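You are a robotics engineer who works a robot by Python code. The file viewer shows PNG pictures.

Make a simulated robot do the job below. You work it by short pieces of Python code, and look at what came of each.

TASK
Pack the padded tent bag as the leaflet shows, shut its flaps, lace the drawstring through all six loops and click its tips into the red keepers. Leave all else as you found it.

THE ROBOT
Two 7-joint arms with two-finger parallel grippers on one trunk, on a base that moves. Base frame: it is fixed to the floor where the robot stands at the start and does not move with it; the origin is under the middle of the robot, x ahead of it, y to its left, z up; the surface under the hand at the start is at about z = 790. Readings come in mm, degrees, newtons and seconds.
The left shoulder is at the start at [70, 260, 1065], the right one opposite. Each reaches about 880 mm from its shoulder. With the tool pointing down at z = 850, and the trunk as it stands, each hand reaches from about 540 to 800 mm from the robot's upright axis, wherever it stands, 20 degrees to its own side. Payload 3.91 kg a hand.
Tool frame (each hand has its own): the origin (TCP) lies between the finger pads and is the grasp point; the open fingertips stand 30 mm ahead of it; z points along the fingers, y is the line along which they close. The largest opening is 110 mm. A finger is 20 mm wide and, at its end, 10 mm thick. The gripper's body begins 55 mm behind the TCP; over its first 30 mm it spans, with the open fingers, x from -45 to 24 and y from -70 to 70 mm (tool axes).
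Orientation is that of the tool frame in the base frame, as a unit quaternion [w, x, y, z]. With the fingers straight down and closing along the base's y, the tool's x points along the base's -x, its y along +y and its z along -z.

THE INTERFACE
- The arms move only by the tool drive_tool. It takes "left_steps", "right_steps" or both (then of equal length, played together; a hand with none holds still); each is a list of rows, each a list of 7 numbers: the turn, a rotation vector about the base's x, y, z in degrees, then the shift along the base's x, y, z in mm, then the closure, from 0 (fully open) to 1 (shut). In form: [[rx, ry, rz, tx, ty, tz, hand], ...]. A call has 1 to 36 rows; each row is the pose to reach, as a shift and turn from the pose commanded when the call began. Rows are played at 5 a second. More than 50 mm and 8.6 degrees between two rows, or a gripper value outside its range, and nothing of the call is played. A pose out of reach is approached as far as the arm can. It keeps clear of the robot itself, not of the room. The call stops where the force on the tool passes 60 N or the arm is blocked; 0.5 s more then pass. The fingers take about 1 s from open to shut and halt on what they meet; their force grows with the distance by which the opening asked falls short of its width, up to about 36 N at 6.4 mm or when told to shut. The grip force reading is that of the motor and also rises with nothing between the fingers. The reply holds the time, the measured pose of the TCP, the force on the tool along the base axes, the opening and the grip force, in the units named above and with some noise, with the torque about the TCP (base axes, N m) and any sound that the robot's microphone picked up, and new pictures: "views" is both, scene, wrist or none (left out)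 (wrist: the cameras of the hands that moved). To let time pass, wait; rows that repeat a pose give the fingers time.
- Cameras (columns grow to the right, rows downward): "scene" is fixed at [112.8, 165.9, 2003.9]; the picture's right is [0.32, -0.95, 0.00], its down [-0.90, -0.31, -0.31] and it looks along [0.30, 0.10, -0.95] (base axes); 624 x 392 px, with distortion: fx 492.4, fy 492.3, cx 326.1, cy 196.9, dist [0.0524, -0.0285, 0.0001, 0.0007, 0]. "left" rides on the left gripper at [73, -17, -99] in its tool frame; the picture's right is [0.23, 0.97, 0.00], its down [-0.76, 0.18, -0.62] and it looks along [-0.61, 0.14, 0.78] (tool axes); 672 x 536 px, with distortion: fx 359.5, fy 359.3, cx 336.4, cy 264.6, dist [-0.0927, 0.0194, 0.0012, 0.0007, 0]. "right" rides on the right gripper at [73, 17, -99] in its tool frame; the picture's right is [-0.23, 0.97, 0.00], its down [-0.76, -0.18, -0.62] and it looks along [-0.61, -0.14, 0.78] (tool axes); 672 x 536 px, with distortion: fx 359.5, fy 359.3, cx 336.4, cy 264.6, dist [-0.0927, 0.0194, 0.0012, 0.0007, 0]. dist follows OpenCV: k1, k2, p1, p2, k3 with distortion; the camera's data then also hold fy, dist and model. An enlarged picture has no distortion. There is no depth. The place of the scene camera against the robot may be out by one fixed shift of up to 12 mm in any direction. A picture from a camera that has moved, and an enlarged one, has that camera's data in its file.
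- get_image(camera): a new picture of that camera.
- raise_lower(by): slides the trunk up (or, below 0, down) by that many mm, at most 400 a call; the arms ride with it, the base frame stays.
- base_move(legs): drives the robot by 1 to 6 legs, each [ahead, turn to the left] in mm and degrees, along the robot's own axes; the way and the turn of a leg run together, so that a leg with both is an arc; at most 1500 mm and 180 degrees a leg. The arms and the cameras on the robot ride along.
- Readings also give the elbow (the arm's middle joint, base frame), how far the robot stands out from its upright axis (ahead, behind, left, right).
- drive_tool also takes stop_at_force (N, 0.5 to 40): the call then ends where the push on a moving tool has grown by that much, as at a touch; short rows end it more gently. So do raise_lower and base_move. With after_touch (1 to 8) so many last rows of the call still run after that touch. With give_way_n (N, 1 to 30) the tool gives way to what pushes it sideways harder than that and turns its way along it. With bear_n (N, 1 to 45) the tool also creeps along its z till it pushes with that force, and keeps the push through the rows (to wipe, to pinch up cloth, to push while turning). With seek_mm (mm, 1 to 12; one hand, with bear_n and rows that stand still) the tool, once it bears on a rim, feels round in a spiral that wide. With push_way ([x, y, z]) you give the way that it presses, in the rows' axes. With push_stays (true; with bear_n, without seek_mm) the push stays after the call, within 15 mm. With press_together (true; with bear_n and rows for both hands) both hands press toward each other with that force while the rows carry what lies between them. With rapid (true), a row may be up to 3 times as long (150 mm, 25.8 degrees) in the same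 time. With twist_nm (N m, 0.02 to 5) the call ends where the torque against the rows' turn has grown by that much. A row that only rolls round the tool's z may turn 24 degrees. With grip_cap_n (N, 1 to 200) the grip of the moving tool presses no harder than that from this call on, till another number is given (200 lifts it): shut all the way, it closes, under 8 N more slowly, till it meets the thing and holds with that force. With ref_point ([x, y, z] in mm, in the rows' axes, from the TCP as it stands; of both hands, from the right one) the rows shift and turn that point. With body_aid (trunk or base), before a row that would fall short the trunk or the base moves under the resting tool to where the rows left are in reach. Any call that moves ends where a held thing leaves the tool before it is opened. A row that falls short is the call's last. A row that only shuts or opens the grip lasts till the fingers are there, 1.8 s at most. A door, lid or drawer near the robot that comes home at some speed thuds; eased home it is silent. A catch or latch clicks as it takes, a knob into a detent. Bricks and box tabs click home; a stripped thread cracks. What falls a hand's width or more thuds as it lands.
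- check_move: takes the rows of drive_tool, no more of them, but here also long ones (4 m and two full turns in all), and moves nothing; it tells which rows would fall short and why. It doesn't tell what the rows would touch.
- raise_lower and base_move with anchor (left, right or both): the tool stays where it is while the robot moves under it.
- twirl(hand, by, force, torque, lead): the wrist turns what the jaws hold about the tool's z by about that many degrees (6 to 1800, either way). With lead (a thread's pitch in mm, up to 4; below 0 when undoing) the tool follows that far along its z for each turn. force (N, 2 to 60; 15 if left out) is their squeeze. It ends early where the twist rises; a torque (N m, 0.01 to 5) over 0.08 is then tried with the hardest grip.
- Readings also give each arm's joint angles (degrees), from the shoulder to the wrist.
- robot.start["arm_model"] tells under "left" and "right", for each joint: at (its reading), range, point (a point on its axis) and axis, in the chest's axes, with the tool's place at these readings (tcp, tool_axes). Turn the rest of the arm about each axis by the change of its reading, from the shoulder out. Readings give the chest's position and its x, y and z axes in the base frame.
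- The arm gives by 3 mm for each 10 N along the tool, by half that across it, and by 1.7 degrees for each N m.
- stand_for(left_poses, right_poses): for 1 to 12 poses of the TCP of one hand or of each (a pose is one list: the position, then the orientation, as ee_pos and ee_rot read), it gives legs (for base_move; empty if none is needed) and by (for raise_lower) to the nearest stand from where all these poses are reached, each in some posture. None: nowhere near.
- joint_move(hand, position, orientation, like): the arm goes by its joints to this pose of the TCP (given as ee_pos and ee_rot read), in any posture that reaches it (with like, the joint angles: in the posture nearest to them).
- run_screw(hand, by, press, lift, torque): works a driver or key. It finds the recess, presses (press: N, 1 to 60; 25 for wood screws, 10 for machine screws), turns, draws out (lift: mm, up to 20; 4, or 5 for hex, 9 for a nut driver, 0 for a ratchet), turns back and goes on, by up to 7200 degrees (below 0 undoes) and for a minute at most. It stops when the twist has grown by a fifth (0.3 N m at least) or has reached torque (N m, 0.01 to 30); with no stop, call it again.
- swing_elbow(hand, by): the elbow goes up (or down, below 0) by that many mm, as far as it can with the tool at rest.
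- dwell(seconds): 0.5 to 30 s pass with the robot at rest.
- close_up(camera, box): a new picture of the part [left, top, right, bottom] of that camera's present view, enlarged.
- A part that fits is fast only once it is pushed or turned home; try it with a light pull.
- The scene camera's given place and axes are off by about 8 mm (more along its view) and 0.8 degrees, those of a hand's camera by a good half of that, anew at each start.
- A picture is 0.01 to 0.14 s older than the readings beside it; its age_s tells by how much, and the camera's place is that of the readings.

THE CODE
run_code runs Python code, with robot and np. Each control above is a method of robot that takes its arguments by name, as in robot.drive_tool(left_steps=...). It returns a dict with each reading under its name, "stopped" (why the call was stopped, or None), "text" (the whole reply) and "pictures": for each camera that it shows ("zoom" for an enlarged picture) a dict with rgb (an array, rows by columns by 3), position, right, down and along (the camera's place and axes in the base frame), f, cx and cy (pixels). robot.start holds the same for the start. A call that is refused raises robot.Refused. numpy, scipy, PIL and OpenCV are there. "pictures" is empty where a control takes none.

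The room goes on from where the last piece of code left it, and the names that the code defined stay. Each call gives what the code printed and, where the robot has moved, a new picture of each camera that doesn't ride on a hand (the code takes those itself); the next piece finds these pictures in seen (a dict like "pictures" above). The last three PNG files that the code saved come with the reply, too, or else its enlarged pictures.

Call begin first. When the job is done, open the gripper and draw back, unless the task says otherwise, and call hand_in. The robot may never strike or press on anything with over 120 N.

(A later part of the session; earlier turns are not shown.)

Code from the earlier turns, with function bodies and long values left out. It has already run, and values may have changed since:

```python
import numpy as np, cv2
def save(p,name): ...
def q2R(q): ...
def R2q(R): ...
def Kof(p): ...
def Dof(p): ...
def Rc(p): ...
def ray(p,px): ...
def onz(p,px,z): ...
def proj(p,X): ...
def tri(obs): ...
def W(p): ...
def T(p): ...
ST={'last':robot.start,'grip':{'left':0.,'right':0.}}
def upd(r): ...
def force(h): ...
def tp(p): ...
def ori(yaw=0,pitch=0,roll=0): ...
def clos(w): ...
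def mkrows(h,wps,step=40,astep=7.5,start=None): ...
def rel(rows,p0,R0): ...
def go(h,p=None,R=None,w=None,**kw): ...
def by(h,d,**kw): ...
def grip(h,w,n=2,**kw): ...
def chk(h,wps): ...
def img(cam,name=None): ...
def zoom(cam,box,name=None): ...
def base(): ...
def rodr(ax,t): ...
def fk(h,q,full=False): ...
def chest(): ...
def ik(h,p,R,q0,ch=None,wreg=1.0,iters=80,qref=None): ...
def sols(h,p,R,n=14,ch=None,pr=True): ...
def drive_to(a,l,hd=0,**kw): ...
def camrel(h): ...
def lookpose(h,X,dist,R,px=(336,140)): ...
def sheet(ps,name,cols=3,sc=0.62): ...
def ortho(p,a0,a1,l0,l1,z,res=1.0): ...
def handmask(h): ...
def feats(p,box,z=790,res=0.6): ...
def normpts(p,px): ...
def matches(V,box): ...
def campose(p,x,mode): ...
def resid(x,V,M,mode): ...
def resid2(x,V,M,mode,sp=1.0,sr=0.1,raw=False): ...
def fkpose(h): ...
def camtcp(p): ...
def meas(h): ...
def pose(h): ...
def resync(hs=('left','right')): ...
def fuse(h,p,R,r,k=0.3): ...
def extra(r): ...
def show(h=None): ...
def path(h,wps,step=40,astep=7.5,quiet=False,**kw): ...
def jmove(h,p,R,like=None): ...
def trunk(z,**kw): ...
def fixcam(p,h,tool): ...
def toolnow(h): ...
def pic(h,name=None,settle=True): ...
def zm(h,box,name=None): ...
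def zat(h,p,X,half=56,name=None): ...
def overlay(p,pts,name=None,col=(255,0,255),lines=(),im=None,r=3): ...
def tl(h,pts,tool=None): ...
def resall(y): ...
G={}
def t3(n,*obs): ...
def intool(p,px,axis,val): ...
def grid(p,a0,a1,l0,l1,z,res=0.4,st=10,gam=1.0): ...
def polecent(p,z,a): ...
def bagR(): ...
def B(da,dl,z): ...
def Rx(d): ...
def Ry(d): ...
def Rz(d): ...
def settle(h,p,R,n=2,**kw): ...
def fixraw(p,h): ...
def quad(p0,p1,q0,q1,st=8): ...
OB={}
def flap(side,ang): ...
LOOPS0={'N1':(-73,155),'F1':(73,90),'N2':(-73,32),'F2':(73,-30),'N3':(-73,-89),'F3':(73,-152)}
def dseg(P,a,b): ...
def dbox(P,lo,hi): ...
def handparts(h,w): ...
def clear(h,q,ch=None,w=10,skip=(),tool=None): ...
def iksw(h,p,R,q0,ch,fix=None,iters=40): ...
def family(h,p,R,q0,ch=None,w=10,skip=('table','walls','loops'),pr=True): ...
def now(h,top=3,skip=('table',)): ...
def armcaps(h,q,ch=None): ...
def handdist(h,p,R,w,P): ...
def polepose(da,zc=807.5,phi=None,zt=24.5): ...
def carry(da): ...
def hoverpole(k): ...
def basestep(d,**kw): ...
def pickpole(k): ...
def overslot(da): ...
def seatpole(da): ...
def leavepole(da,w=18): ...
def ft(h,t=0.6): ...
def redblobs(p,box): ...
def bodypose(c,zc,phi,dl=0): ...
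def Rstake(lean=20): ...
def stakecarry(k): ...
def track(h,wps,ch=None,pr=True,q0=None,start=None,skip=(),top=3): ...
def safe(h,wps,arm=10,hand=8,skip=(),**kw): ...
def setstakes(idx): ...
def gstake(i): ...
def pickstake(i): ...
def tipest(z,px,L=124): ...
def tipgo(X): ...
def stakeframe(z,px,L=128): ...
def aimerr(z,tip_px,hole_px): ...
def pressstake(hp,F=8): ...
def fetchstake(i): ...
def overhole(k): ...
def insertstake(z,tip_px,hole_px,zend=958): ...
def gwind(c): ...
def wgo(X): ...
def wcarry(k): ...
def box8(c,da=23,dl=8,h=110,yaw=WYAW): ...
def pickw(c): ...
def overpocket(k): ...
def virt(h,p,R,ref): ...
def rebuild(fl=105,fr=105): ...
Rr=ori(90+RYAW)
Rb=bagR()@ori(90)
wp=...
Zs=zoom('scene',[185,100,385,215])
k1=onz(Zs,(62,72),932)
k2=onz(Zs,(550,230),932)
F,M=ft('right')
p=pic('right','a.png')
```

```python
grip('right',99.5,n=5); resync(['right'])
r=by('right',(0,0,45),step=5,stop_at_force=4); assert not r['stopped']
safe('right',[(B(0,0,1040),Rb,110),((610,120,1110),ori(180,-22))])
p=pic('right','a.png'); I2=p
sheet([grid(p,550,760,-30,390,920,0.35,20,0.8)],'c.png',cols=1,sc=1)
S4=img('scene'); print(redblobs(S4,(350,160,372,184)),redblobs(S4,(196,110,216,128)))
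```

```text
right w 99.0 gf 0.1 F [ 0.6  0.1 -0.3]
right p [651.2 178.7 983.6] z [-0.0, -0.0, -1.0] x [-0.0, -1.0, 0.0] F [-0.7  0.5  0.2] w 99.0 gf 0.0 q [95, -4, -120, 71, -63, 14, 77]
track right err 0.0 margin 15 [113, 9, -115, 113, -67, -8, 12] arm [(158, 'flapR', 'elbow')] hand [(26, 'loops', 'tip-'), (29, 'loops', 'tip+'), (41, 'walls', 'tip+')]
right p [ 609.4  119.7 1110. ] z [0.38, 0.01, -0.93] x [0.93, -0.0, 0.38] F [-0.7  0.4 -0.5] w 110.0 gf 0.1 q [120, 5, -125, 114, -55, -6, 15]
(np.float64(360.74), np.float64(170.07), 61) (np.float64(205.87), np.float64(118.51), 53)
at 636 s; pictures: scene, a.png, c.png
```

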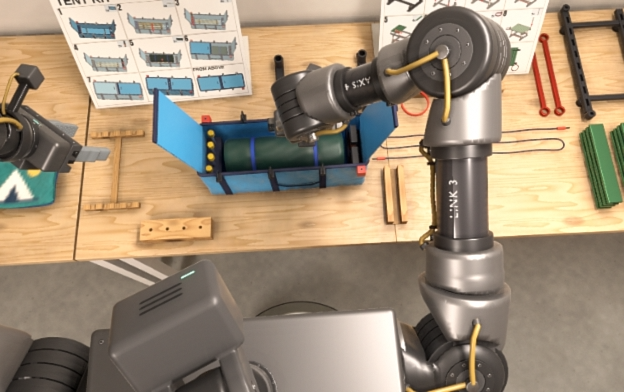

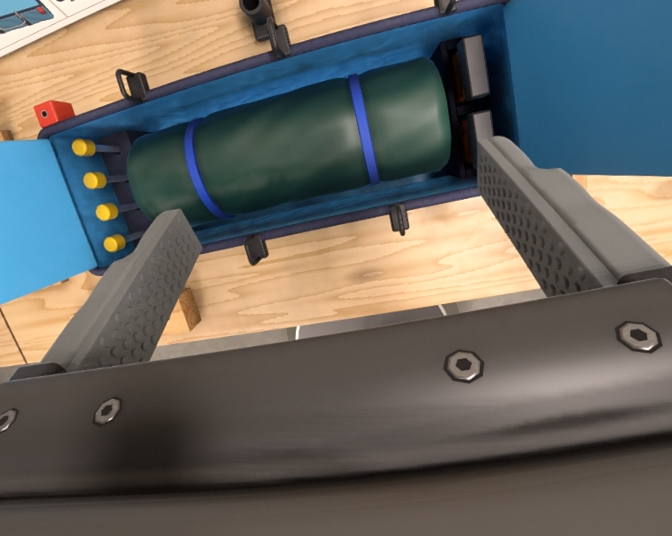

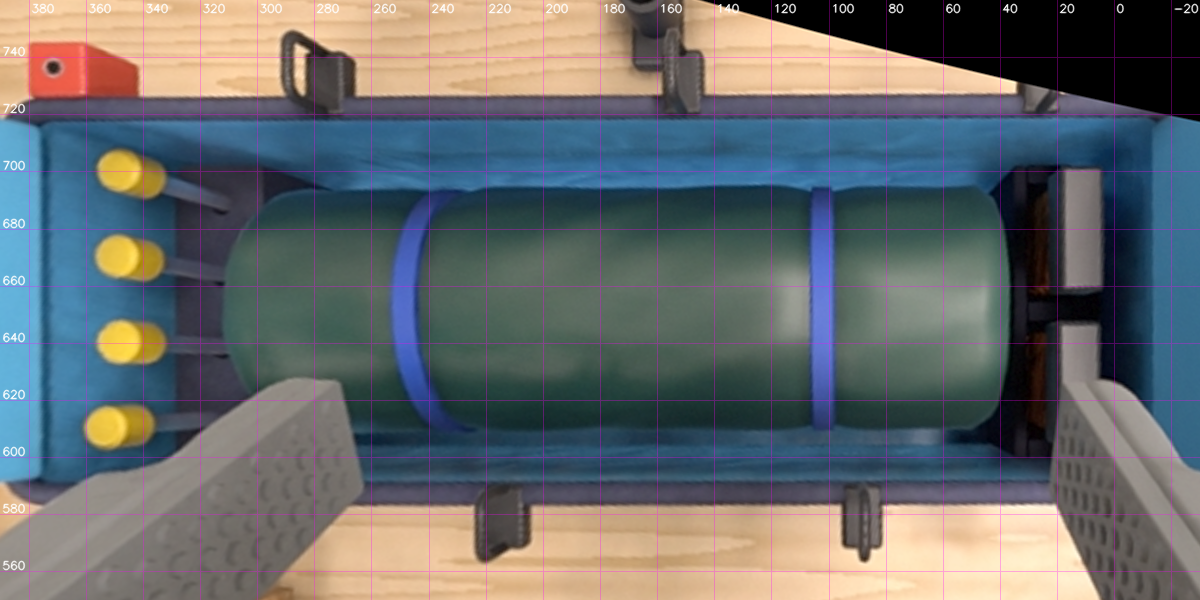

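```python
safe('right',[((560,100,1130),ori(180,-15)),((500,0,1200),ori(190,-10)),((520,-200,1200),ori(200,-10))],quiet=True); show()
R=ori(90,-60); pl=lookpose('left',(654,420,1080),260,R,(336,130)); print(pl)
safe('left',[((600,560,1220),ori(100,-45),80),(pl,R,80)])
p=pic('left','a.png'); FA=zat('left',p,(654,420,1075),half=110,name='b.png')
R=ori(140,-55); pl=lookpose('left',(654,420,1080),250,R,(336,130)); print(pl)
safe('left',[(pl,R,80)])
p=pic('left'); FB=zat('left',p,(654,420,1075),half=110,name='c.png')
```

```text
track right err 0.0 margin 3 [134, 63, -118, 125, -81, 16, -50] arm [(210, 'flapR', 'fore2')] hand [(68, 'flapR', 'tip+'), (78, 'flapR', 'fin+'), (99, 'flapR', 'tip-')]
left p [ 522.   478.9 1282.8] z [0.33, -0.27, -0.9] x [0.69, -0.58, 0.43] F [-0.3 -0.6 -0.6] w 60.4 gf 0.0 q [141, 56, -111, 134, -66, 19, -46]
right p [ 522.2 -200.7 1199.4] z [0.16, 0.06, -0.99] x [0.93, 0.33, 0.17] F [ 0.3 -0.3 -0.5] w 110.0 gf 0.1 q [140, 61, -128, 125, -75, 16, -50]
[ 655.4  545.  1159.3]
track left err 0.0 margin 14 [98, 58, -107, 78, -44, 59, -137] arm [(270, 'flapL', 'fore2')] hand [(100, 'flapL', 'tip+'), (100, 'flapL', 'tip-'), (124, 'flapL', 'fin+')]
left p [ 654.1  545.7 1161.6] z [0.0, -0.86, -0.5] x [0.0, -0.5, 0.86] F [-0.4  0.1 -0.2] w 80.4 gf 0.0 q [103, 58, -117, 80, -34, 61, -131]
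[ 569.   492.3 1162. ]
track left err 0.0 margin 9 [73, 77, -72, 135, -40, -15, -81] arm [(221, 'flapL', 'fore2')] hand [(48, 'flapL', 'tip+'), (73, 'flapL', 'fin+'), (90, 'flapL', 'tip-')]
left p [ 568.5  492.8 1162.5] z [0.63, -0.53, -0.57] x [0.44, -0.37, 0.82] F [ 0.2 -0.6 -0.3] w 80.4 gf 0.0 q [103, 77, -108, 136, -30, -15, -81]
at 645 s; pictures: scene, a.png, b.png, c.png
```

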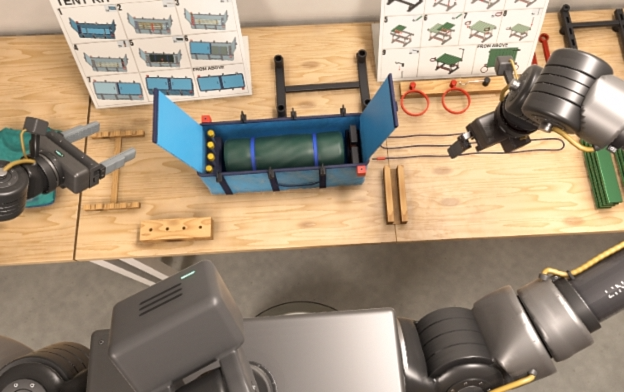

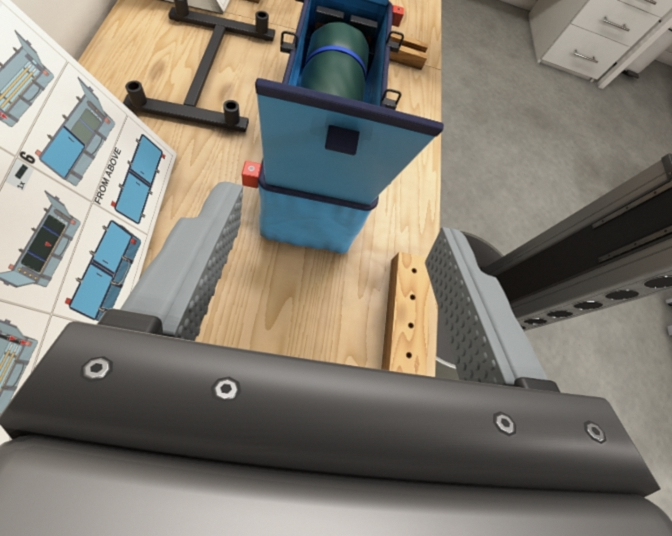

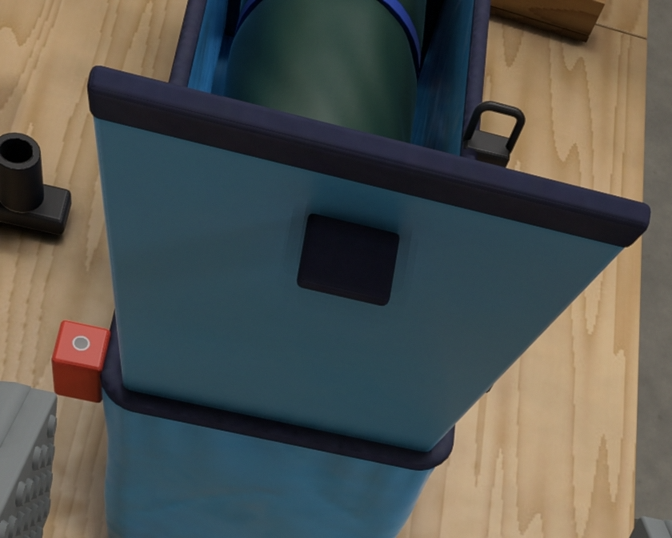

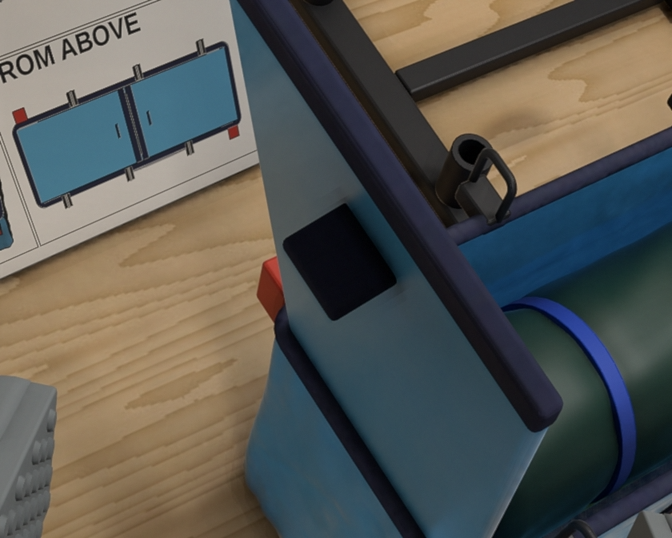

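```python
r1=t3('root far',(FA,(308,213)),(FB,(345,202))); r2=t3('root near',(FA,(400,232)),(FB,(398,281)))
e1=t3('end far',(FA,(296,286)),(FB,(282,243))); e2=t3('end near',(FA,(388,307)),(FB,(334,322)))
t3('edge near',(FA,(640,225)),(FB,(548,410)))
print('hinge',onz(FA,(124,388),928),onz(FA,(428,451),928),onz(FA,(81,343),932.5))
print((e1+e2)/2-(r1+r2)/2)
```

```text
root far [ 663.7  414.2 1087.3] [0.2, 0.2]
root near [ 641.9  413.9 1087.4] [0.6, 0.6]
end far [ 663.5  430.1 1081.6] [0.1, 0.1]
end near [ 641.7  429.9 1081.4] [0.1, 0.1]
edge near [ 594.5  418.  1111.5] [0.4, 0.4]
hinge [712.6 368.6 928. ] [593. 368. 928.] [731.2 356.  932.5]
[-0.2 15.9 -5.8]
at 645 s; pictures: none, as the robot has not moved
```

```python
def flaparc(side,hinge,gp,th,off0=25,off1=0,tot=105,zt=26):
    "pose with the tab's grip point turned by th degrees toward closed"
    s=1 if side=='L' else -1
    P=hinge+Rx(s*th)@(gp-hinge); off=off0+(off1-off0)*th/tot
    R=Rx(s*(th-tot+off))@ori(90 if side=='L' else 270)
    return P-R[:,2]*zt,R
HL=np.array([652.9,370.5,927.]); GL=np.array([652.9,424.5,1083])
p0,R0=flaparc('L',HL,GL,0); print(p0,R0[:,2],flaparc('L',HL,GL,105)[0],flaparc('L',HL,GL,105)[1][:,2])
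track('left',[((620,560,1150),ori(100,-70),36),(p0-R0[:,2]*40,R0,36),(p0,R0,36)],top=3)
track('left',[(p0,R0,22)]+[flaparc('L',HL,GL,t) for t in range(10,106,5)],skip=('flapL',),top=3)
chk('left',[((620,560,1150),ori(100,-70),36),(p0,R0)]+[flaparc('L',HL,GL,t) for t in range(15,106,15)])
```

```text
[ 652.9  450.1 1087.5] [ 0.  -1.  -0.2] [652.9 205.8 964.8] [ 0.  0. -1.]
track left err 0.0 margin 14 [73, 54, -95, 81, -12, 58, -122] arm [(159, 'flapL', 'fore2')] hand [(3, 'flapL', 'tip+'), (3, 'flapL', 'tip-'), (14, 'flapL', 'fin-')]
track left err 0.0 margin 14 [90, -6, -115, 64, -67, 11, -107] arm [(160, 'loops', 'fore2')] hand [(34, 'loops', 'fin+'), (39, 'loops', 'tip+'), (40, 'walls', 'tip+')]
every row is in reach
at 645 s; pictures: scene
```

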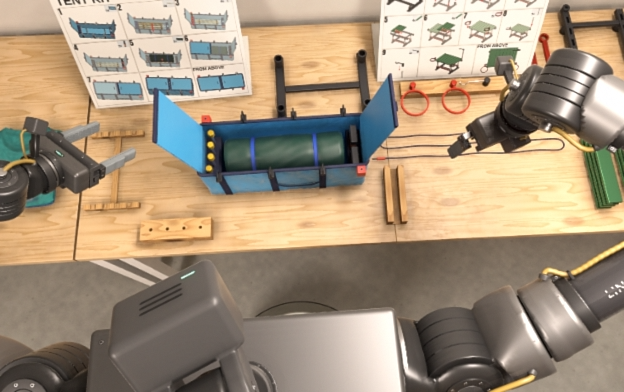

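```python
path('left',[((620,560,1150),ori(100,-70),36),(p0-R0[:,2]*50,R0,36)],quiet=True)
go('left',p0-R0[:,2]*25,R0,quiet=True)
r=go('left',p0,R0,step=5,stop_at_force=3)
p=pic('left'); z=zat('left',p,GL,half=80); overlay(z,[GL,r1,r2,e1,e2],'a.png')
```

```text
left p [ 653.7  451.7 1088.6] z [0.0, -0.98, -0.18] x [0.0, -0.18, 0.98] F [ 0.1 -1.7  0.9] w 36.5 gf 0.1 q [78, 54, -107, 82, 2, 59, -114]
at 651 s; pictures: scene, a.png
```

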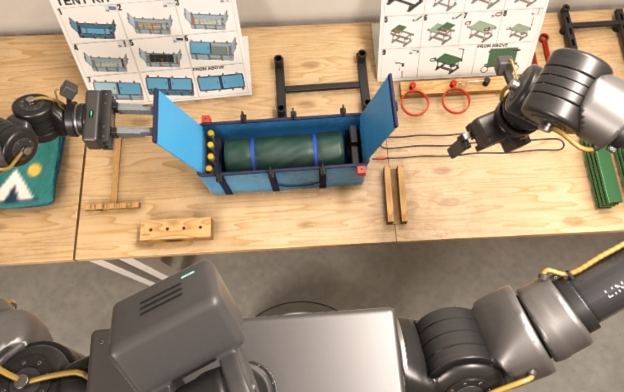

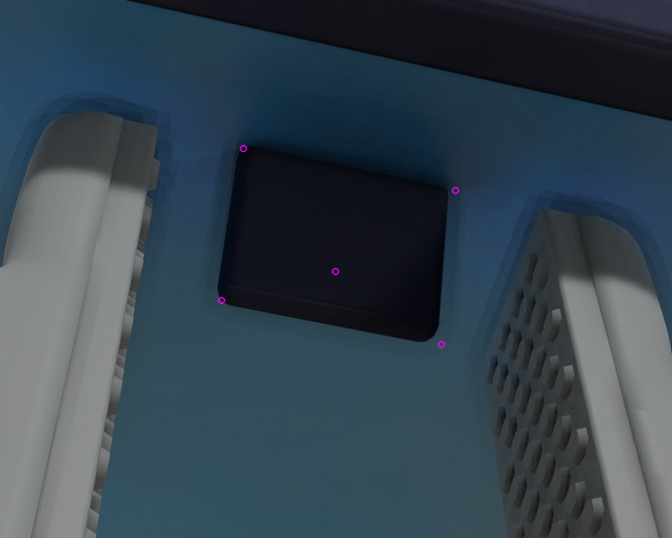

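```python
def swing(h,side,hinge,gp,ths,st={}):
    s=1 if side=='L' else -1
    for th in ths:
        p,R=flaparc(side,hinge,gp,th); rad=Rx(s*th)@(gp-hinge); rad/=np.linalg.norm(rad)
        r=go(h,p+st.get(side,np.zeros(3)),R,step=8,astep=3,stop_at_force=8,quiet=True); F=force(h)
        adj=rad*(F@rad)*0.25+np.array([F[0]*0.2,0,0])
        if np.linalg.norm(adj)>0.4: st[side]=st.get(side,np.zeros(3))+adj
        print(th,meas(h)[0],F,'radial %.1f'%(F@rad),r[h+'_width'])
        if r['stopped']: return False
    return True
grip('left',0,n=10,grip_cap_n=7)
SW={}
swing('left','L',HL,GL,[5,12,20,30,40,50,60,70,80,88],SW)
p=pic('left','a.png')
```

```text
left w 21.6 gf 5.1 F [-2.5 -0.1  0. ]
5 [ 653.8  436.8 1093.1] [0.6 1.8 1.8] radial 2.2 21.9
12 [ 653.4  415.2 1098.2] [ 1.7 -0.3  1.8] radial 1.8 21.9
20 [ 653.3  393.  1104.1] [ 0.8  0.  -2. ] radial -2.0 21.5
30 [ 652.2  361.6 1103.9] [ 3.3 -0.9 -0.4] radial -0.2 21.7
40 [ 653.3  330.8 1098.6] [-1.7 -0.5 -0.7] radial -0.5 21.7
50 [ 654.5  305.2 1090.1] [-3.6  0.9  0.4] radial -0.1 21.7
60 [ 653.1  276.3 1074.4] [-0.7 -1.8  1.3] radial 2.1 21.7
70 [ 653.2  254.5 1055.5] [-2.1  1.3 -0.8] radial -1.5 21.7
80 [ 654.2  234.9 1032.7] [-1.3  1.5 -1.3] radial -2.0 21.7
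88 [ 654.4  223.6 1011.7] [1.5 0.4 0.1] radial -0.3 21.7
at 670 s; pictures: scene, a.png
```

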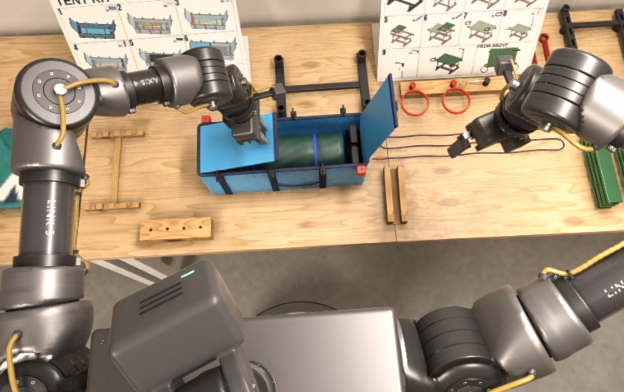

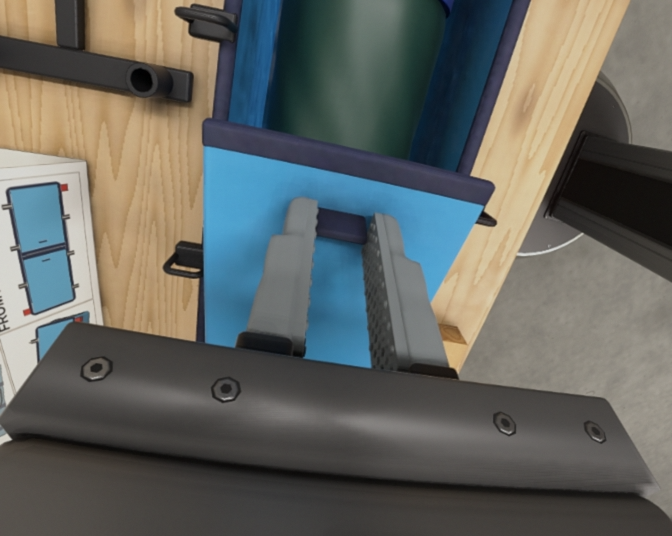

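```python
swing('left','L',HL,GL,[94,99,102,104,105.5],SW)
F,M=ft('left'); print(F,M)
p=pic('left','a.png')
```

```text
94 [653.1 216.3 995.2] [ 2.4  2.6 -1.1] radial -2.8 21.7
99 [654.6 210.8 982.5] [ 0.5  1.8 -0.8] radial -1.9 21.9
   >> heard: thud
102 [653.6 209.9 973.6] [ 5.4  1.3 -1.2] radial -1.5 21.4
   >> stopped in row 1 (left hand): the force on the tool changed by as much as was asked; the commanded pose now lies on the row's line, as far along as the tool got
STOPPED stopped in row 1 (left hand): the force on the tool changed by as much as was asked; the commanded pose now lies on the row's line, as far along as the tool got
104 [653.  208.4 971.5] [ 1.6  0.8 -0.5] radial -0.9 22.0
[ 2.1 -0.5  0.9] [0.1 0.  0. ]
at 675 s; pictures: scene, a.png
```

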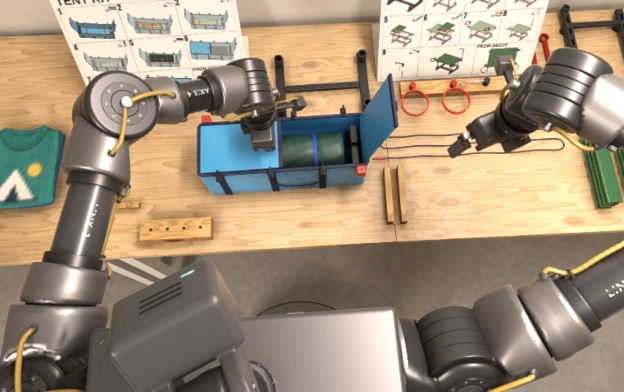

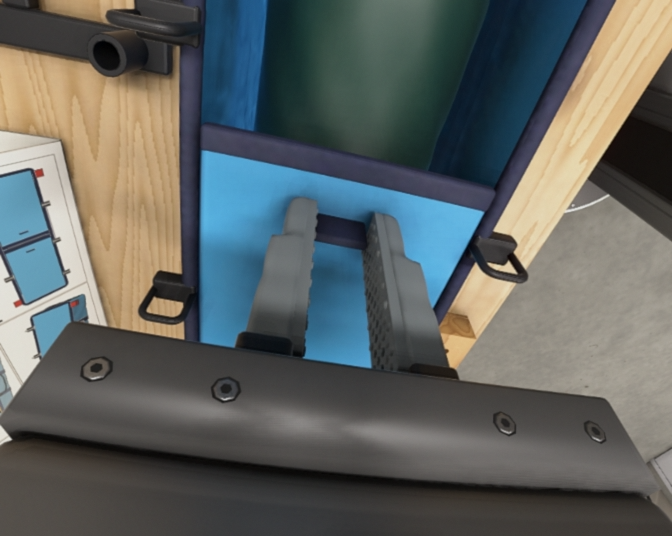

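```python
grip('left',36,n=4,grip_cap_n=200); resync(['left']); by('left',(0,0,40),quiet=True)
OB['flapL']=flap('L',1)
p=pic('left'); FA=zat('left',p,(654,185,930),half=150,name='a.png')
R=ori(175,-62); pl=lookpose('left',(654,230,930),260,R,(336,130)); print(pl)
track('left',[((560,250,1050),ori(130,-20),80),(pl,R,80)])
```

```text
left w 35.6 gf 0.1 F [-0.1  0.2  0.8]
[ 526.9  242.6 1004.9]
track left err 363.4 margin 0 [92, -23, -147, 125, -84, -39, 116] arm [(180, 'loops', 'fore2')] hand [(33, 'loops', 'tip+'), (54, 'loops', 'tip-'), (56, 'walls', 'tip+')]
at 677 s; pictures: scene, a.png
```

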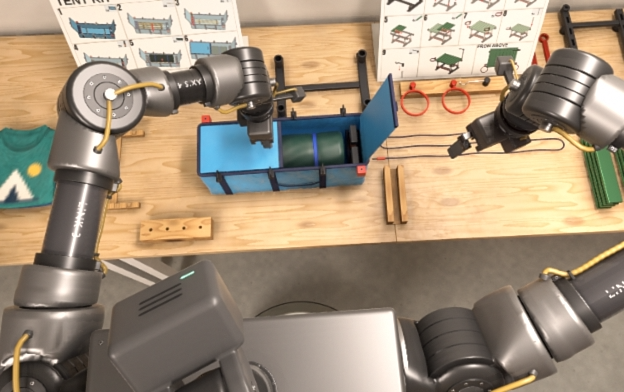

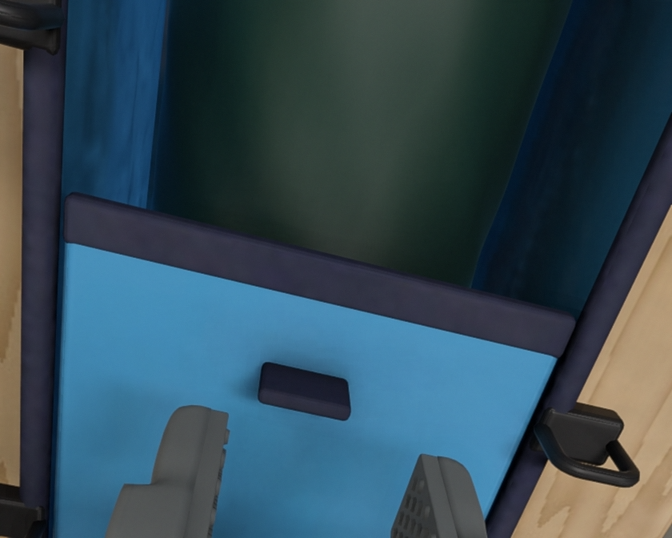

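```python
safe('left',[((620,300,1100),ori(110,-5),60),((580,480,1150),ori(150,-15))],quiet=True)
R=ori(270,-60); pl=lookpose('right',(654,-60,1080),260,R,(336,130)); print(pl)
safe('right',[((600,-210,1210),ori(250,-40),80),(pl,R,80)])
p=pic('right'); FA=zat('right',p,(654,-60,1075),half=110,name='b.png')
R=ori(220,-55); pl=lookpose('right',(654,-60,1080),250,R,(336,130)); print(pl)
safe('right',[(pl,R,80)])
p=pic('right'); FB=zat('right',p,(654,-60,1075),half=110,name='c.png')
```

```text
track left err 0.0 margin 15 [116, 47, -110, 122, -69, 4, -45] arm [(218, 'loops', 'fore2')] hand [(45, 'loops', 'tip+'), (61, 'loops', 'tip-'), (66, 'flapL', 'tip+')]
[ 655.7 -185.7 1158.7]
track right err 0.0 margin 4 [103, 57, -118, 72, -43, 68, -141] arm [(269, 'flapR', 'fore2')] hand [(99, 'flapR', 'tip+'), (99, 'flapR', 'tip-'), (123, 'flapR', 'fin+')]
right p [ 658.1 -186.3 1158.3] z [-0.0, 0.87, -0.5] x [0.0, 0.5, 0.87] F [-0.4  0.7 -0.6] w 80.2 gf 0.1 q [106, 57, -124, 73, -35, 69, -136]
[ 568.6 -133.  1161.4]
track right err 0.0 margin 12 [72, 84, -72, 132, -36, -7, -87] arm [(221, 'flapR', 'fore2')] hand [(48, 'flapR', 'tip-'), (73, 'flapR', 'fin-'), (89, 'flapR', 'tip+')]
right p [ 567.3 -134.4 1163. ] z [0.63, 0.52, -0.57] x [0.44, 0.37, 0.82] F [-1.   0.3  0.1] w 80.2 gf 0.0 q [103, 84, -107, 132, -32, -7, -87]
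at 686 s; pictures: scene, b.png, c.png
```

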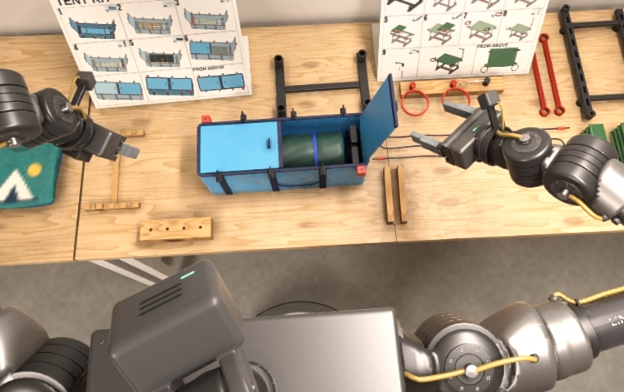

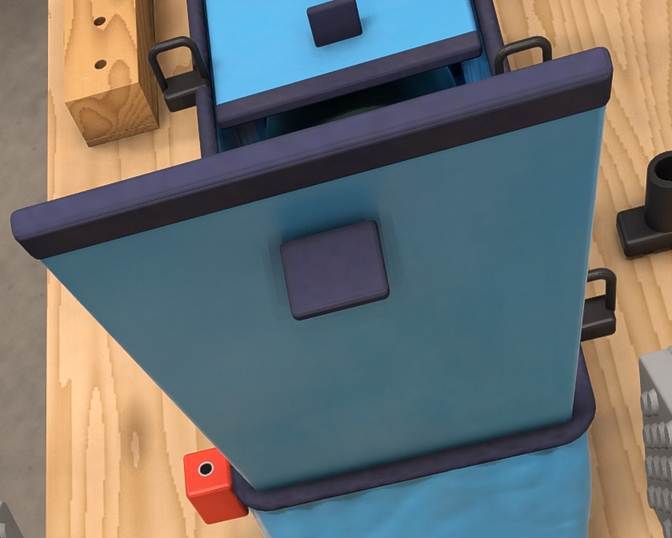

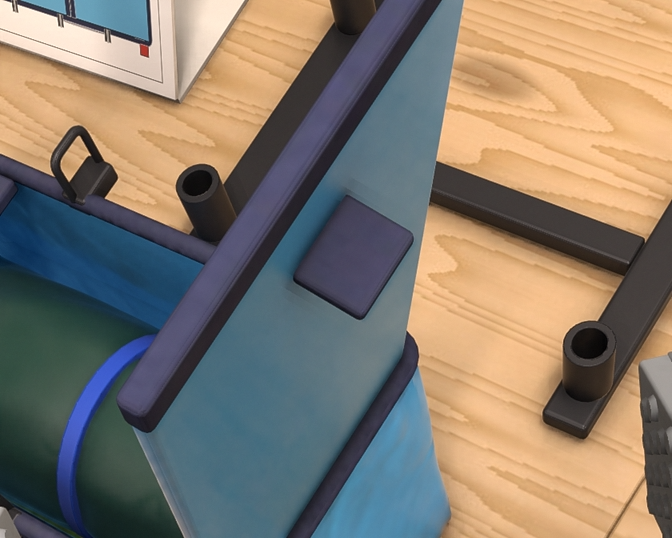

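```python
r1=t3('root far',(FA,(376,219)),(FB,(348,195))); r2=t3('root near',(FA,(280,243)),(FB,(292,281)))
e1=t3('end far',(FA,(390,295)),(FB,(415,238))); e2=t3('end near',(FA,(293,321)),(FB,(361,321)))
print('hinge',onz(FA,(254,489),928),onz(FA,(573,420),928),onz(FA,(205,468),932.5))
rm=(r1+r2)/2; GR=rm+np.array([0,-10.5,-4.3]); HR=np.array([rm[0],-12.,927]); print(GR)
p0,R0=flaparc('R',HR,GR,0)
track('right',[((620,-200,1150),ori(260,-70),36),(p0-R0[:,2]*40,R0,36),(p0,R0,36)],top=3)
track('right',[(p0,R0,22)]+[flaparc('R',HR,GR,t) for t in range(10,106,5)],skip=('flapR',),top=3)
```

```text
root far [ 665.6  -58.5 1087.5] [0.3, 0.3]
root near [ 643.8  -57.7 1086.5] [0.7, 0.7]
end far [ 665.5  -74.2 1082. ] [0.1, 0.1]
end near [ 643.9  -74.2 1081.5] [0.0, 0.0]
hinge [593.3 -10.7 928. ] [715.5 -11.8 928. ] [575.9   0.6 932.5]
[ 654.7  -68.6 1082.7]
track right err 0.0 margin 19 [75, 56, -101, 76, -8, 66, -121] arm [(161, 'flapR', 'fore2')] hand [(5, 'flapR', 'tip-'), (6, 'flapR', 'tip+'), (17, 'flapR', 'fin+')]
track right err 0.0 margin 17 [91, 1, -115, 72, -67, 9, -107] arm [(162, 'loops', 'fore2')] hand [(15, 'flapL', 'tip+'), (15, 'flapL', 'tip-'), (34, 'flapL', 'fin+')]
at 686 s; pictures: none, as the robot has not moved
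```

```python
path('right',[((620,-200,1150),ori(260,-70),36),(p0-R0[:,2]*50,R0,36)],quiet=True)
go('right',p0-R0[:,2]*25,R0,quiet=True)
r=go('right',p0+R0[:,2]*0.5,R0,step=5,stop_at_force=3)
p=pic('right'); z=zat('right',p,GR,half=80); overlay(z,[GR,r1,r2,e1,e2],'a.png')
```

```text
right p [ 654.8  -94.9 1086.6] z [0.0, 0.99, -0.17] x [0.0, 0.17, 0.99] F [ 0.9 -0.3  0. ] w 35.7 gf 0.1 q [75, 56, -100, 76, -8, 66, -120]
at 692 s; pictures: scene, a.png
```

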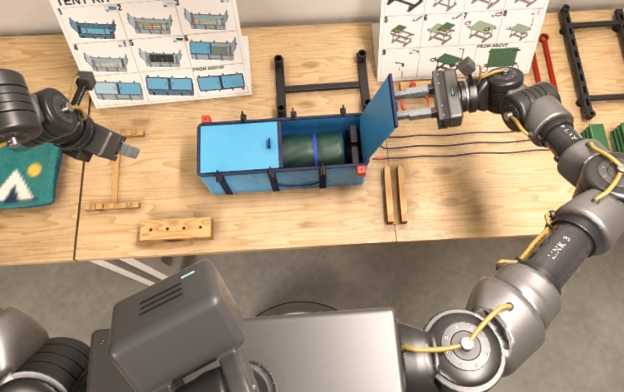

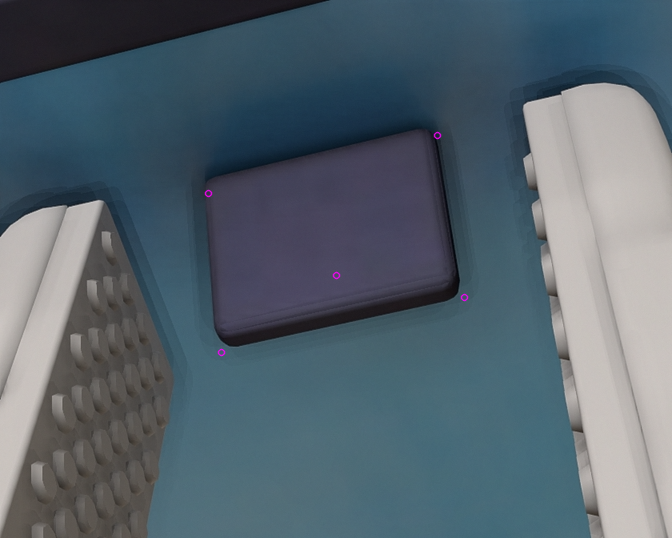

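```python
grip('right',0,n=10,grip_cap_n=7)
ok=swing('right','R',HR,GR,[5,12,20,30,40,50,60,70,80,88,94,97,98.5,99.5,100.3,101,101.7,102.4,103,103.6,104.2],SW)
F,M=ft('right'); print(F,M)
p=pic('right','a.png')
```

```text
right w 21.8 gf 6.0 F [0.6 0.6 2.3]
5 [ 654.2  -82.2 1093.2] [-0.8 -0.3  2.1] radial 2.1 21.8
12 [ 654.   -59.1 1100. ] [-1.1  0.2 -1.8] radial -1.8 22.0
20 [ 654.5  -34.5 1103.9] [-1.6 -0.3  0.1] radial 0.1 22.0
30 [ 655.3   -5.1 1105.1] [-1.2 -0.   1.8] radial 1.8 22.0
40 [ 654.5   24.7 1099.1] [-0.9 -0.3 -1.3] radial -1.3 21.7
50 [ 653.8   52.6 1089.8] [-0.8 -2.  -4.3] radial -4.7 21.6
60 [ 654.    78.1 1074.4] [-2.1 -1.9 -1.9] radial -2.7 21.7
70 [ 654.1  103.1 1056.3] [-1.4 -2.  -1.7] radial -2.6 21.7
80 [ 655.4  122.5 1033.1] [ 1.8 -1.2  0.3] radial -0.9 21.6
88 [ 655.2  133.6 1012.8] [ 1.3 -1.9 -0.7] radial -2.0 21.6
94 [653.  140.7 996.4] [ 2.8 -2.6 -1.1] radial -2.8 21.7
97 [654.2 144.1 988. ] [ 2.8 -1.1 -0.1] radial -1.1 21.7
98.5 [654.3 145.7 983.1] [0.2 1.4 0.3] radial 1.5 21.7
99.5 [654.9 147.4 981.6] [ 0.2  0.4 -0.1] radial 0.3 21.7
100.3 [653.9 146.6 979.2] [-1.9  0.6 -0.3] radial 0.5 21.7
101 [653.7 146.7 976.8] [-0.8  0.4 -0.9] radial 0.3 21.4
101.7 [654.2 148.2 974.5] [ 0.5 -0.6  0.4] radial -0.6 21.4
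102.4 [653.7 147.7 973.8] [-1.1 -0.1  0.9] radial 0.0 21.4
103 [653.3 148.2 971.6] [ 0.1 -0.5  2.1] radial -0.2 21.4
103.6 [653.3 148.5 971.6] [-1.2 -3.3  6.5] radial -2.5 21.8
104.2 [653.7 148.6 971.2] [-3.  -1.9  8. ] radial -1.1 21.5
[-1.9 -1.6  7.4] [-0.   0.1  0.1]
at 719 s; pictures: scene, a.png
```

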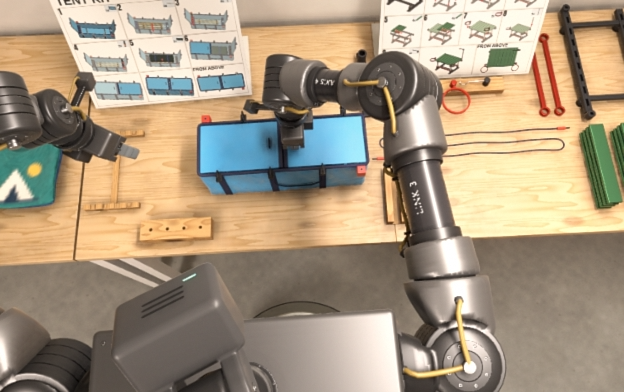

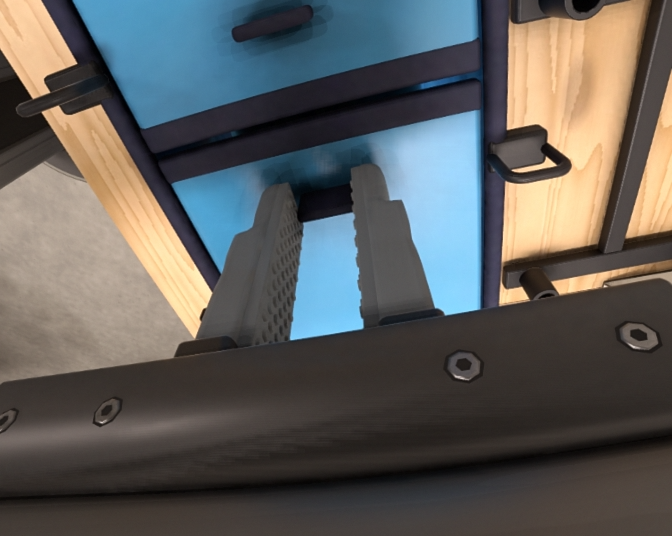

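```python
grip('right',36,n=4,grip_cap_n=200); resync(['right']); by('right',(0,0,40),quiet=True)
OB['flapR']=flap('R',1)
R=ori(270,-50); pl=lookpose('right',(654,90,940),260,R,(336,120)); print(pl)
safe('right',[((650,60,1060),ori(270,-20),100),(pl,R,100)])
LA=pic('right','a.png')
LAn=zat('right',LA,B(-73,-89,940),half=56,name='b.png'); LAf=zat('right',LA,B(73,-152,940),half=56,name='c.png')
LAz={k:zat('right',LA,B(*LOOPS0[k],940),half=56) for k in LOOPS0}
```

```text
right w 35.7 gf 0.2 F [-0.3  0.6  0.4]
[ 654.4  -25.3 1036.1]
track right err 0.0 margin 21 [82, 48, -97, 87, -42, 33, -132] arm [(212, 'loops', 'fore2')] hand [(35, 'loops', 'tip+'), (47, 'loops', 'tip-'), (56, 'walls', 'tip+')]
right p [ 653.   -24.1 1037.6] z [-0.0, 0.77, -0.64] x [0.0, 0.64, 0.77] F [-0.6  0.3  0.3] w 99.6 gf 0.0 q [92, 47, -116, 89, -26, 36, -124]
at 725 s; pictures: scene, a.png, b.png, c.png
```

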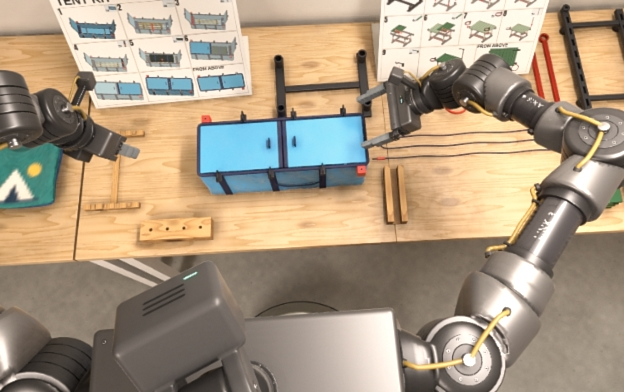

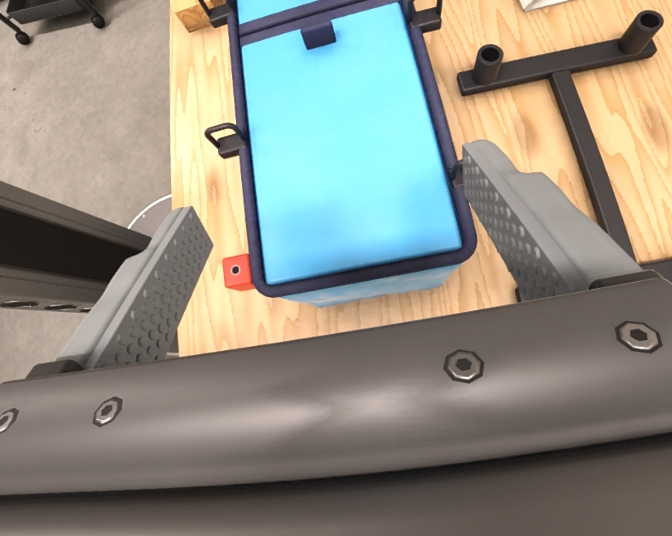

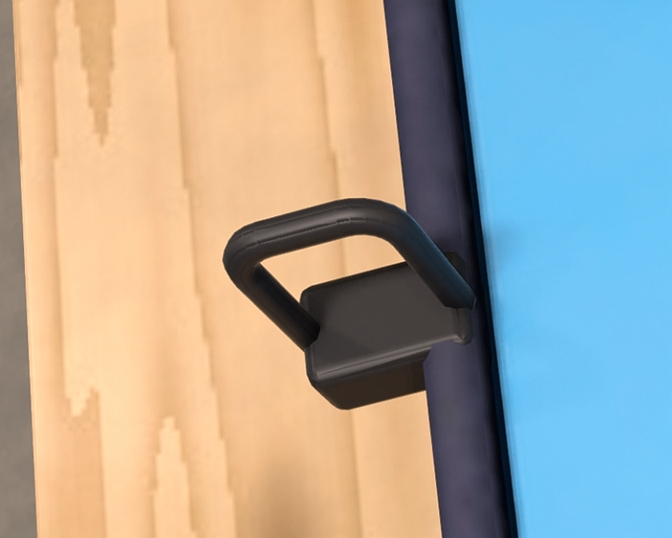

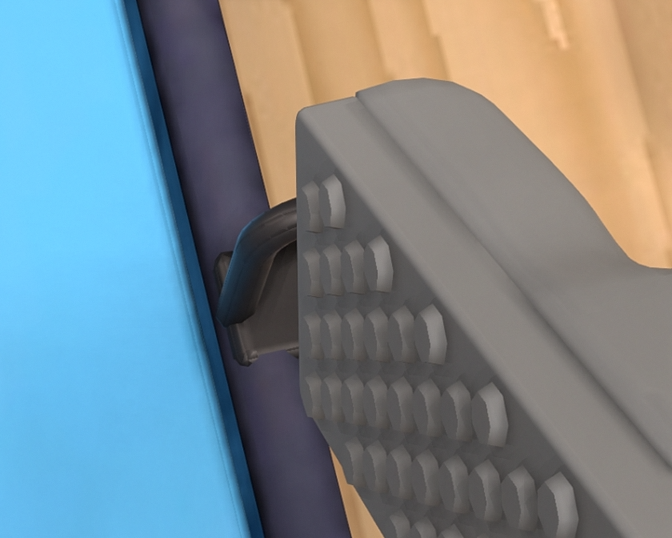

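```python
R=ori(270,-80); pl=np.array([654,-90,960.]); 
safe('right',[((654,-90,1010),ori(270,-60),100),(pl,R,100)])
LB=pic('right','a.png')
LBz={k:zat('right',LB,B(*LOOPS0[k],940),half=56) for k in LOOPS0}
def plane(p,axis,val,u0,u1,z0,z1,res=0.1,st=5,gam=1):
    "rectify on a vertical plane: axis 1 -> l=val (horizontal axis a), axis 0 -> a=val (horizontal axis l)"
    uu=np.arange(u0,u1,res); zz=np.arange(z1,z0,-res); U,Z=np.meshgrid(uu,zz); V=np.full_like(U,val,dtype=float)
    X=np.stack([U,V,Z] if axis==1 else [V,U,Z],-1).reshape(-1,3); uv=proj(p,X).reshape(U.shape+(2,)).astype(np.float32)
    o=cv2.remap(p['rgb'],uv[...,0],uv[...,1],cv2.INTER_CUBIC); o=np.clip((o/255.)**gam*255,0,255).astype(np.uint8); ov=o.copy()
    for z in range(int(np.ceil(z0/st)*st),int(z1),st):
        y=int(round((z1-z)/res)); cv2.line(ov,(0,y),(o.shape[1],y),(255,0,255),1)
        for im in (o,ov): cv2.putText(im,str(z),(2,y-2),0,0.38,(255,255,255),1,cv2.LINE_AA)
    for u in range(int(np.ceil(u0/st)*st),int(u1),st):
        x=int(round((u-u0)/res)); cv2.line(ov,(x,0),(x,o.shape[0]),(255,0,255),1)
        for im in (o,ov): cv2.putText(im,str(u),(x+2,12),0,0.38,(255,255,255),1,cv2.LINE_AA)
    return cv2.addWeighted(o,0.7,ov,0.3,0)
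ims=[]
for k in ('N3','F3','F2'):
    c=B(*LOOPS0[k],940); ims.append(plane(LBz[k],1,c[1],c[0]-22,c[0]+22,915,965,gam=0.7))
for k in ('N3','F3','F2'):
    c=B(*LOOPS0[k],940); ims.append(plane(LAz[k],1,c[1],c[0]-22,c[0]+22,915,965,gam=0.7))
sheet(ims,'b.png',cols=3,sc=1)
```

```text
track right err 0.0 margin 35 [62, 46, -103, 59, 3, 72, -123] arm [(154, 'table', 'fore2')] hand [(51, 'walls', 'tip+'), (51, 'walls', 'tip-'), (53, 'flapR', 'tip+')]
right p [654.5 -90.2 959.1] z [-0.0, 0.98, -0.17] x [-0.0, 0.17, 0.98] F [ 0.   0.3 -0.4] w 99.6 gf 0.1 q [62, 46, -100, 58, -4, 73, -129]
at 727 s; pictures: scene, a.png, b.png
```

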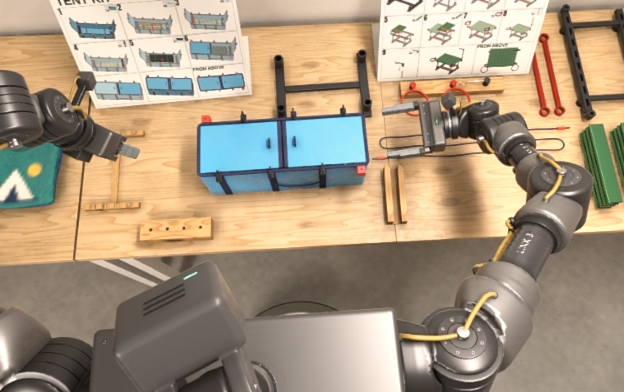

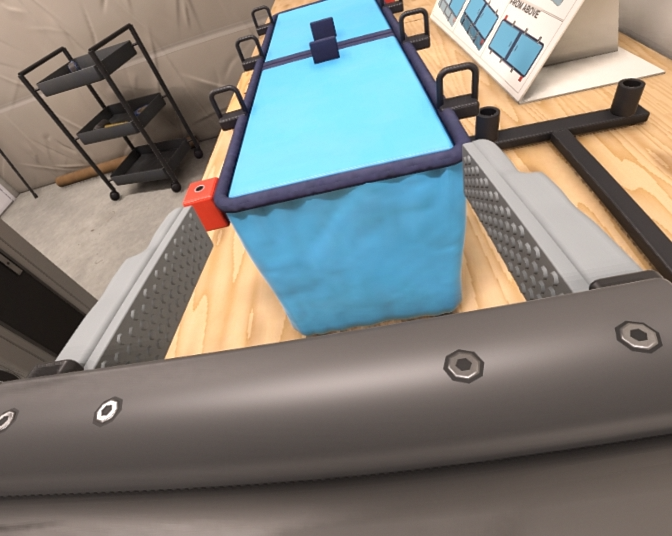

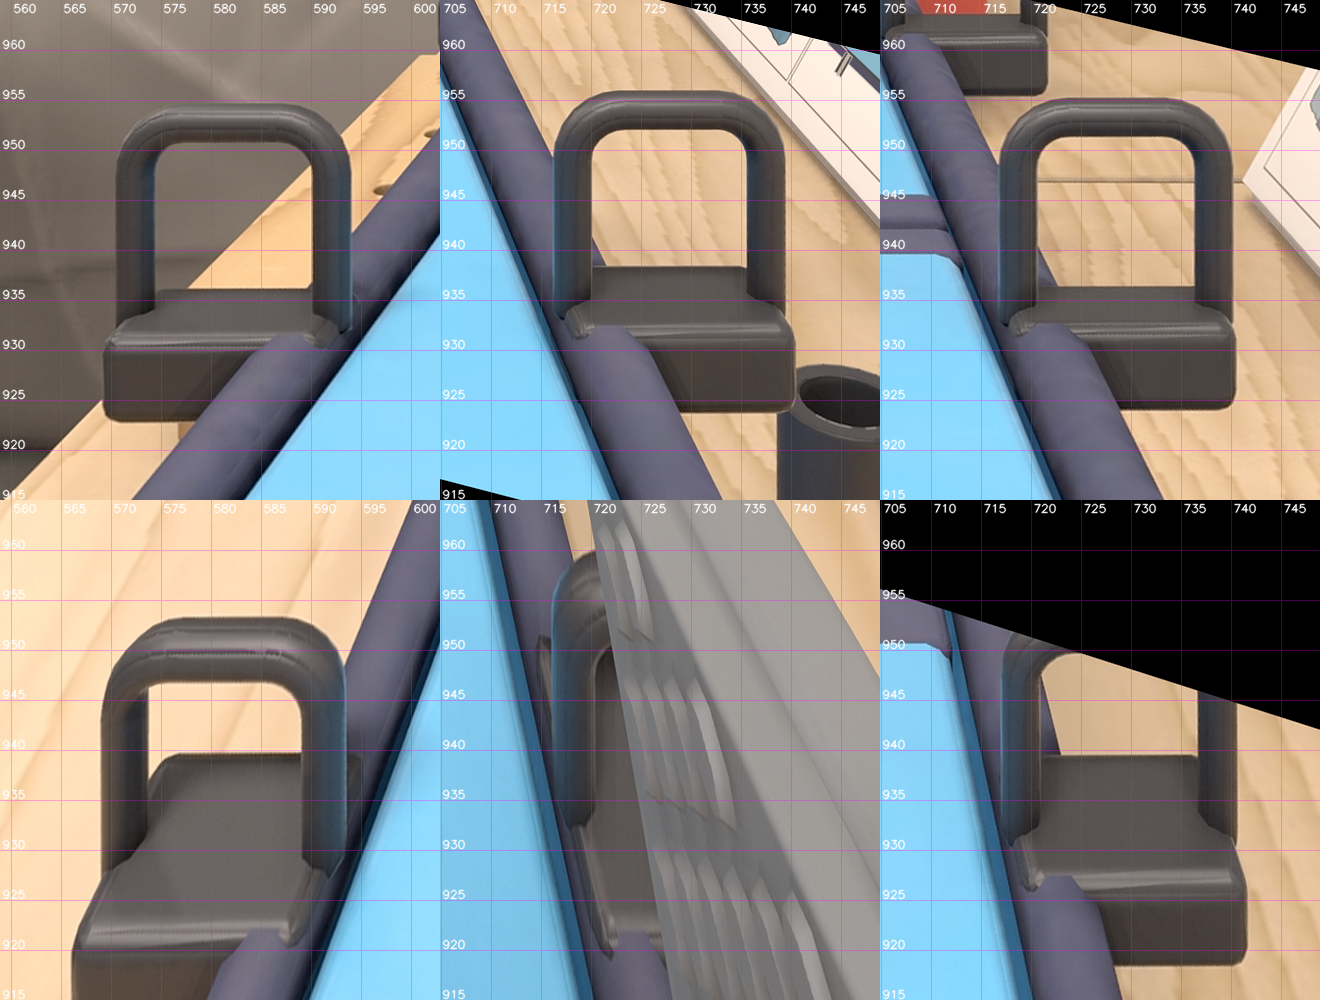

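```python
safe('right',[((654,-130,1030),ori(260,-40),100),((620,-170,1030),ori(200,-20)),((600,-130,930),ori(180,-25))])
C1=pic('right','a.png'); C1z=zat('right',C1,(666,-75,793),half=56,name='b.png')
safe('right',[((640,-200,930),ori(220,-10))])
C2=pic('right'); C2z=zat('right',C2,(666,-75,793),half=56,name='c.png')
```

```text
track right err 0.0 margin 18 [71, 53, -93, 113, -60, -38, -40] arm [(170, 'walls', 'fore2')] hand [(52, 'flapR', 'fin-'), (52, 'walls', 'fin-'), (57, 'flapR', 'tip-')]
right p [ 600.1 -130.6  931.9] z [0.43, -0.0, -0.91] x [0.91, -0.0, 0.43] F [-0.  -0.5  0.5] w 99.6 gf 0.0 q [89, 49, -122, 114, -45, -35, -35]
track right err 0.0 margin 21 [78, 52, -97, 86, -63, -5, -97] arm [(178, 'walls', 'fore2')] hand [(63, 'flapR', 'fin-'), (63, 'walls', 'fin-'), (68, 'flapR', 'tip-')]
right p [ 639.5 -199.8  931. ] z [0.13, 0.11, -0.99] x [0.75, 0.64, 0.17] F [-0.2 -0.1 -0.2] w 99.6 gf 0.1 q [94, 49, -125, 89, -48, 3, -89]
at 734 s; pictures: scene, a.png, b.png, c.png
```

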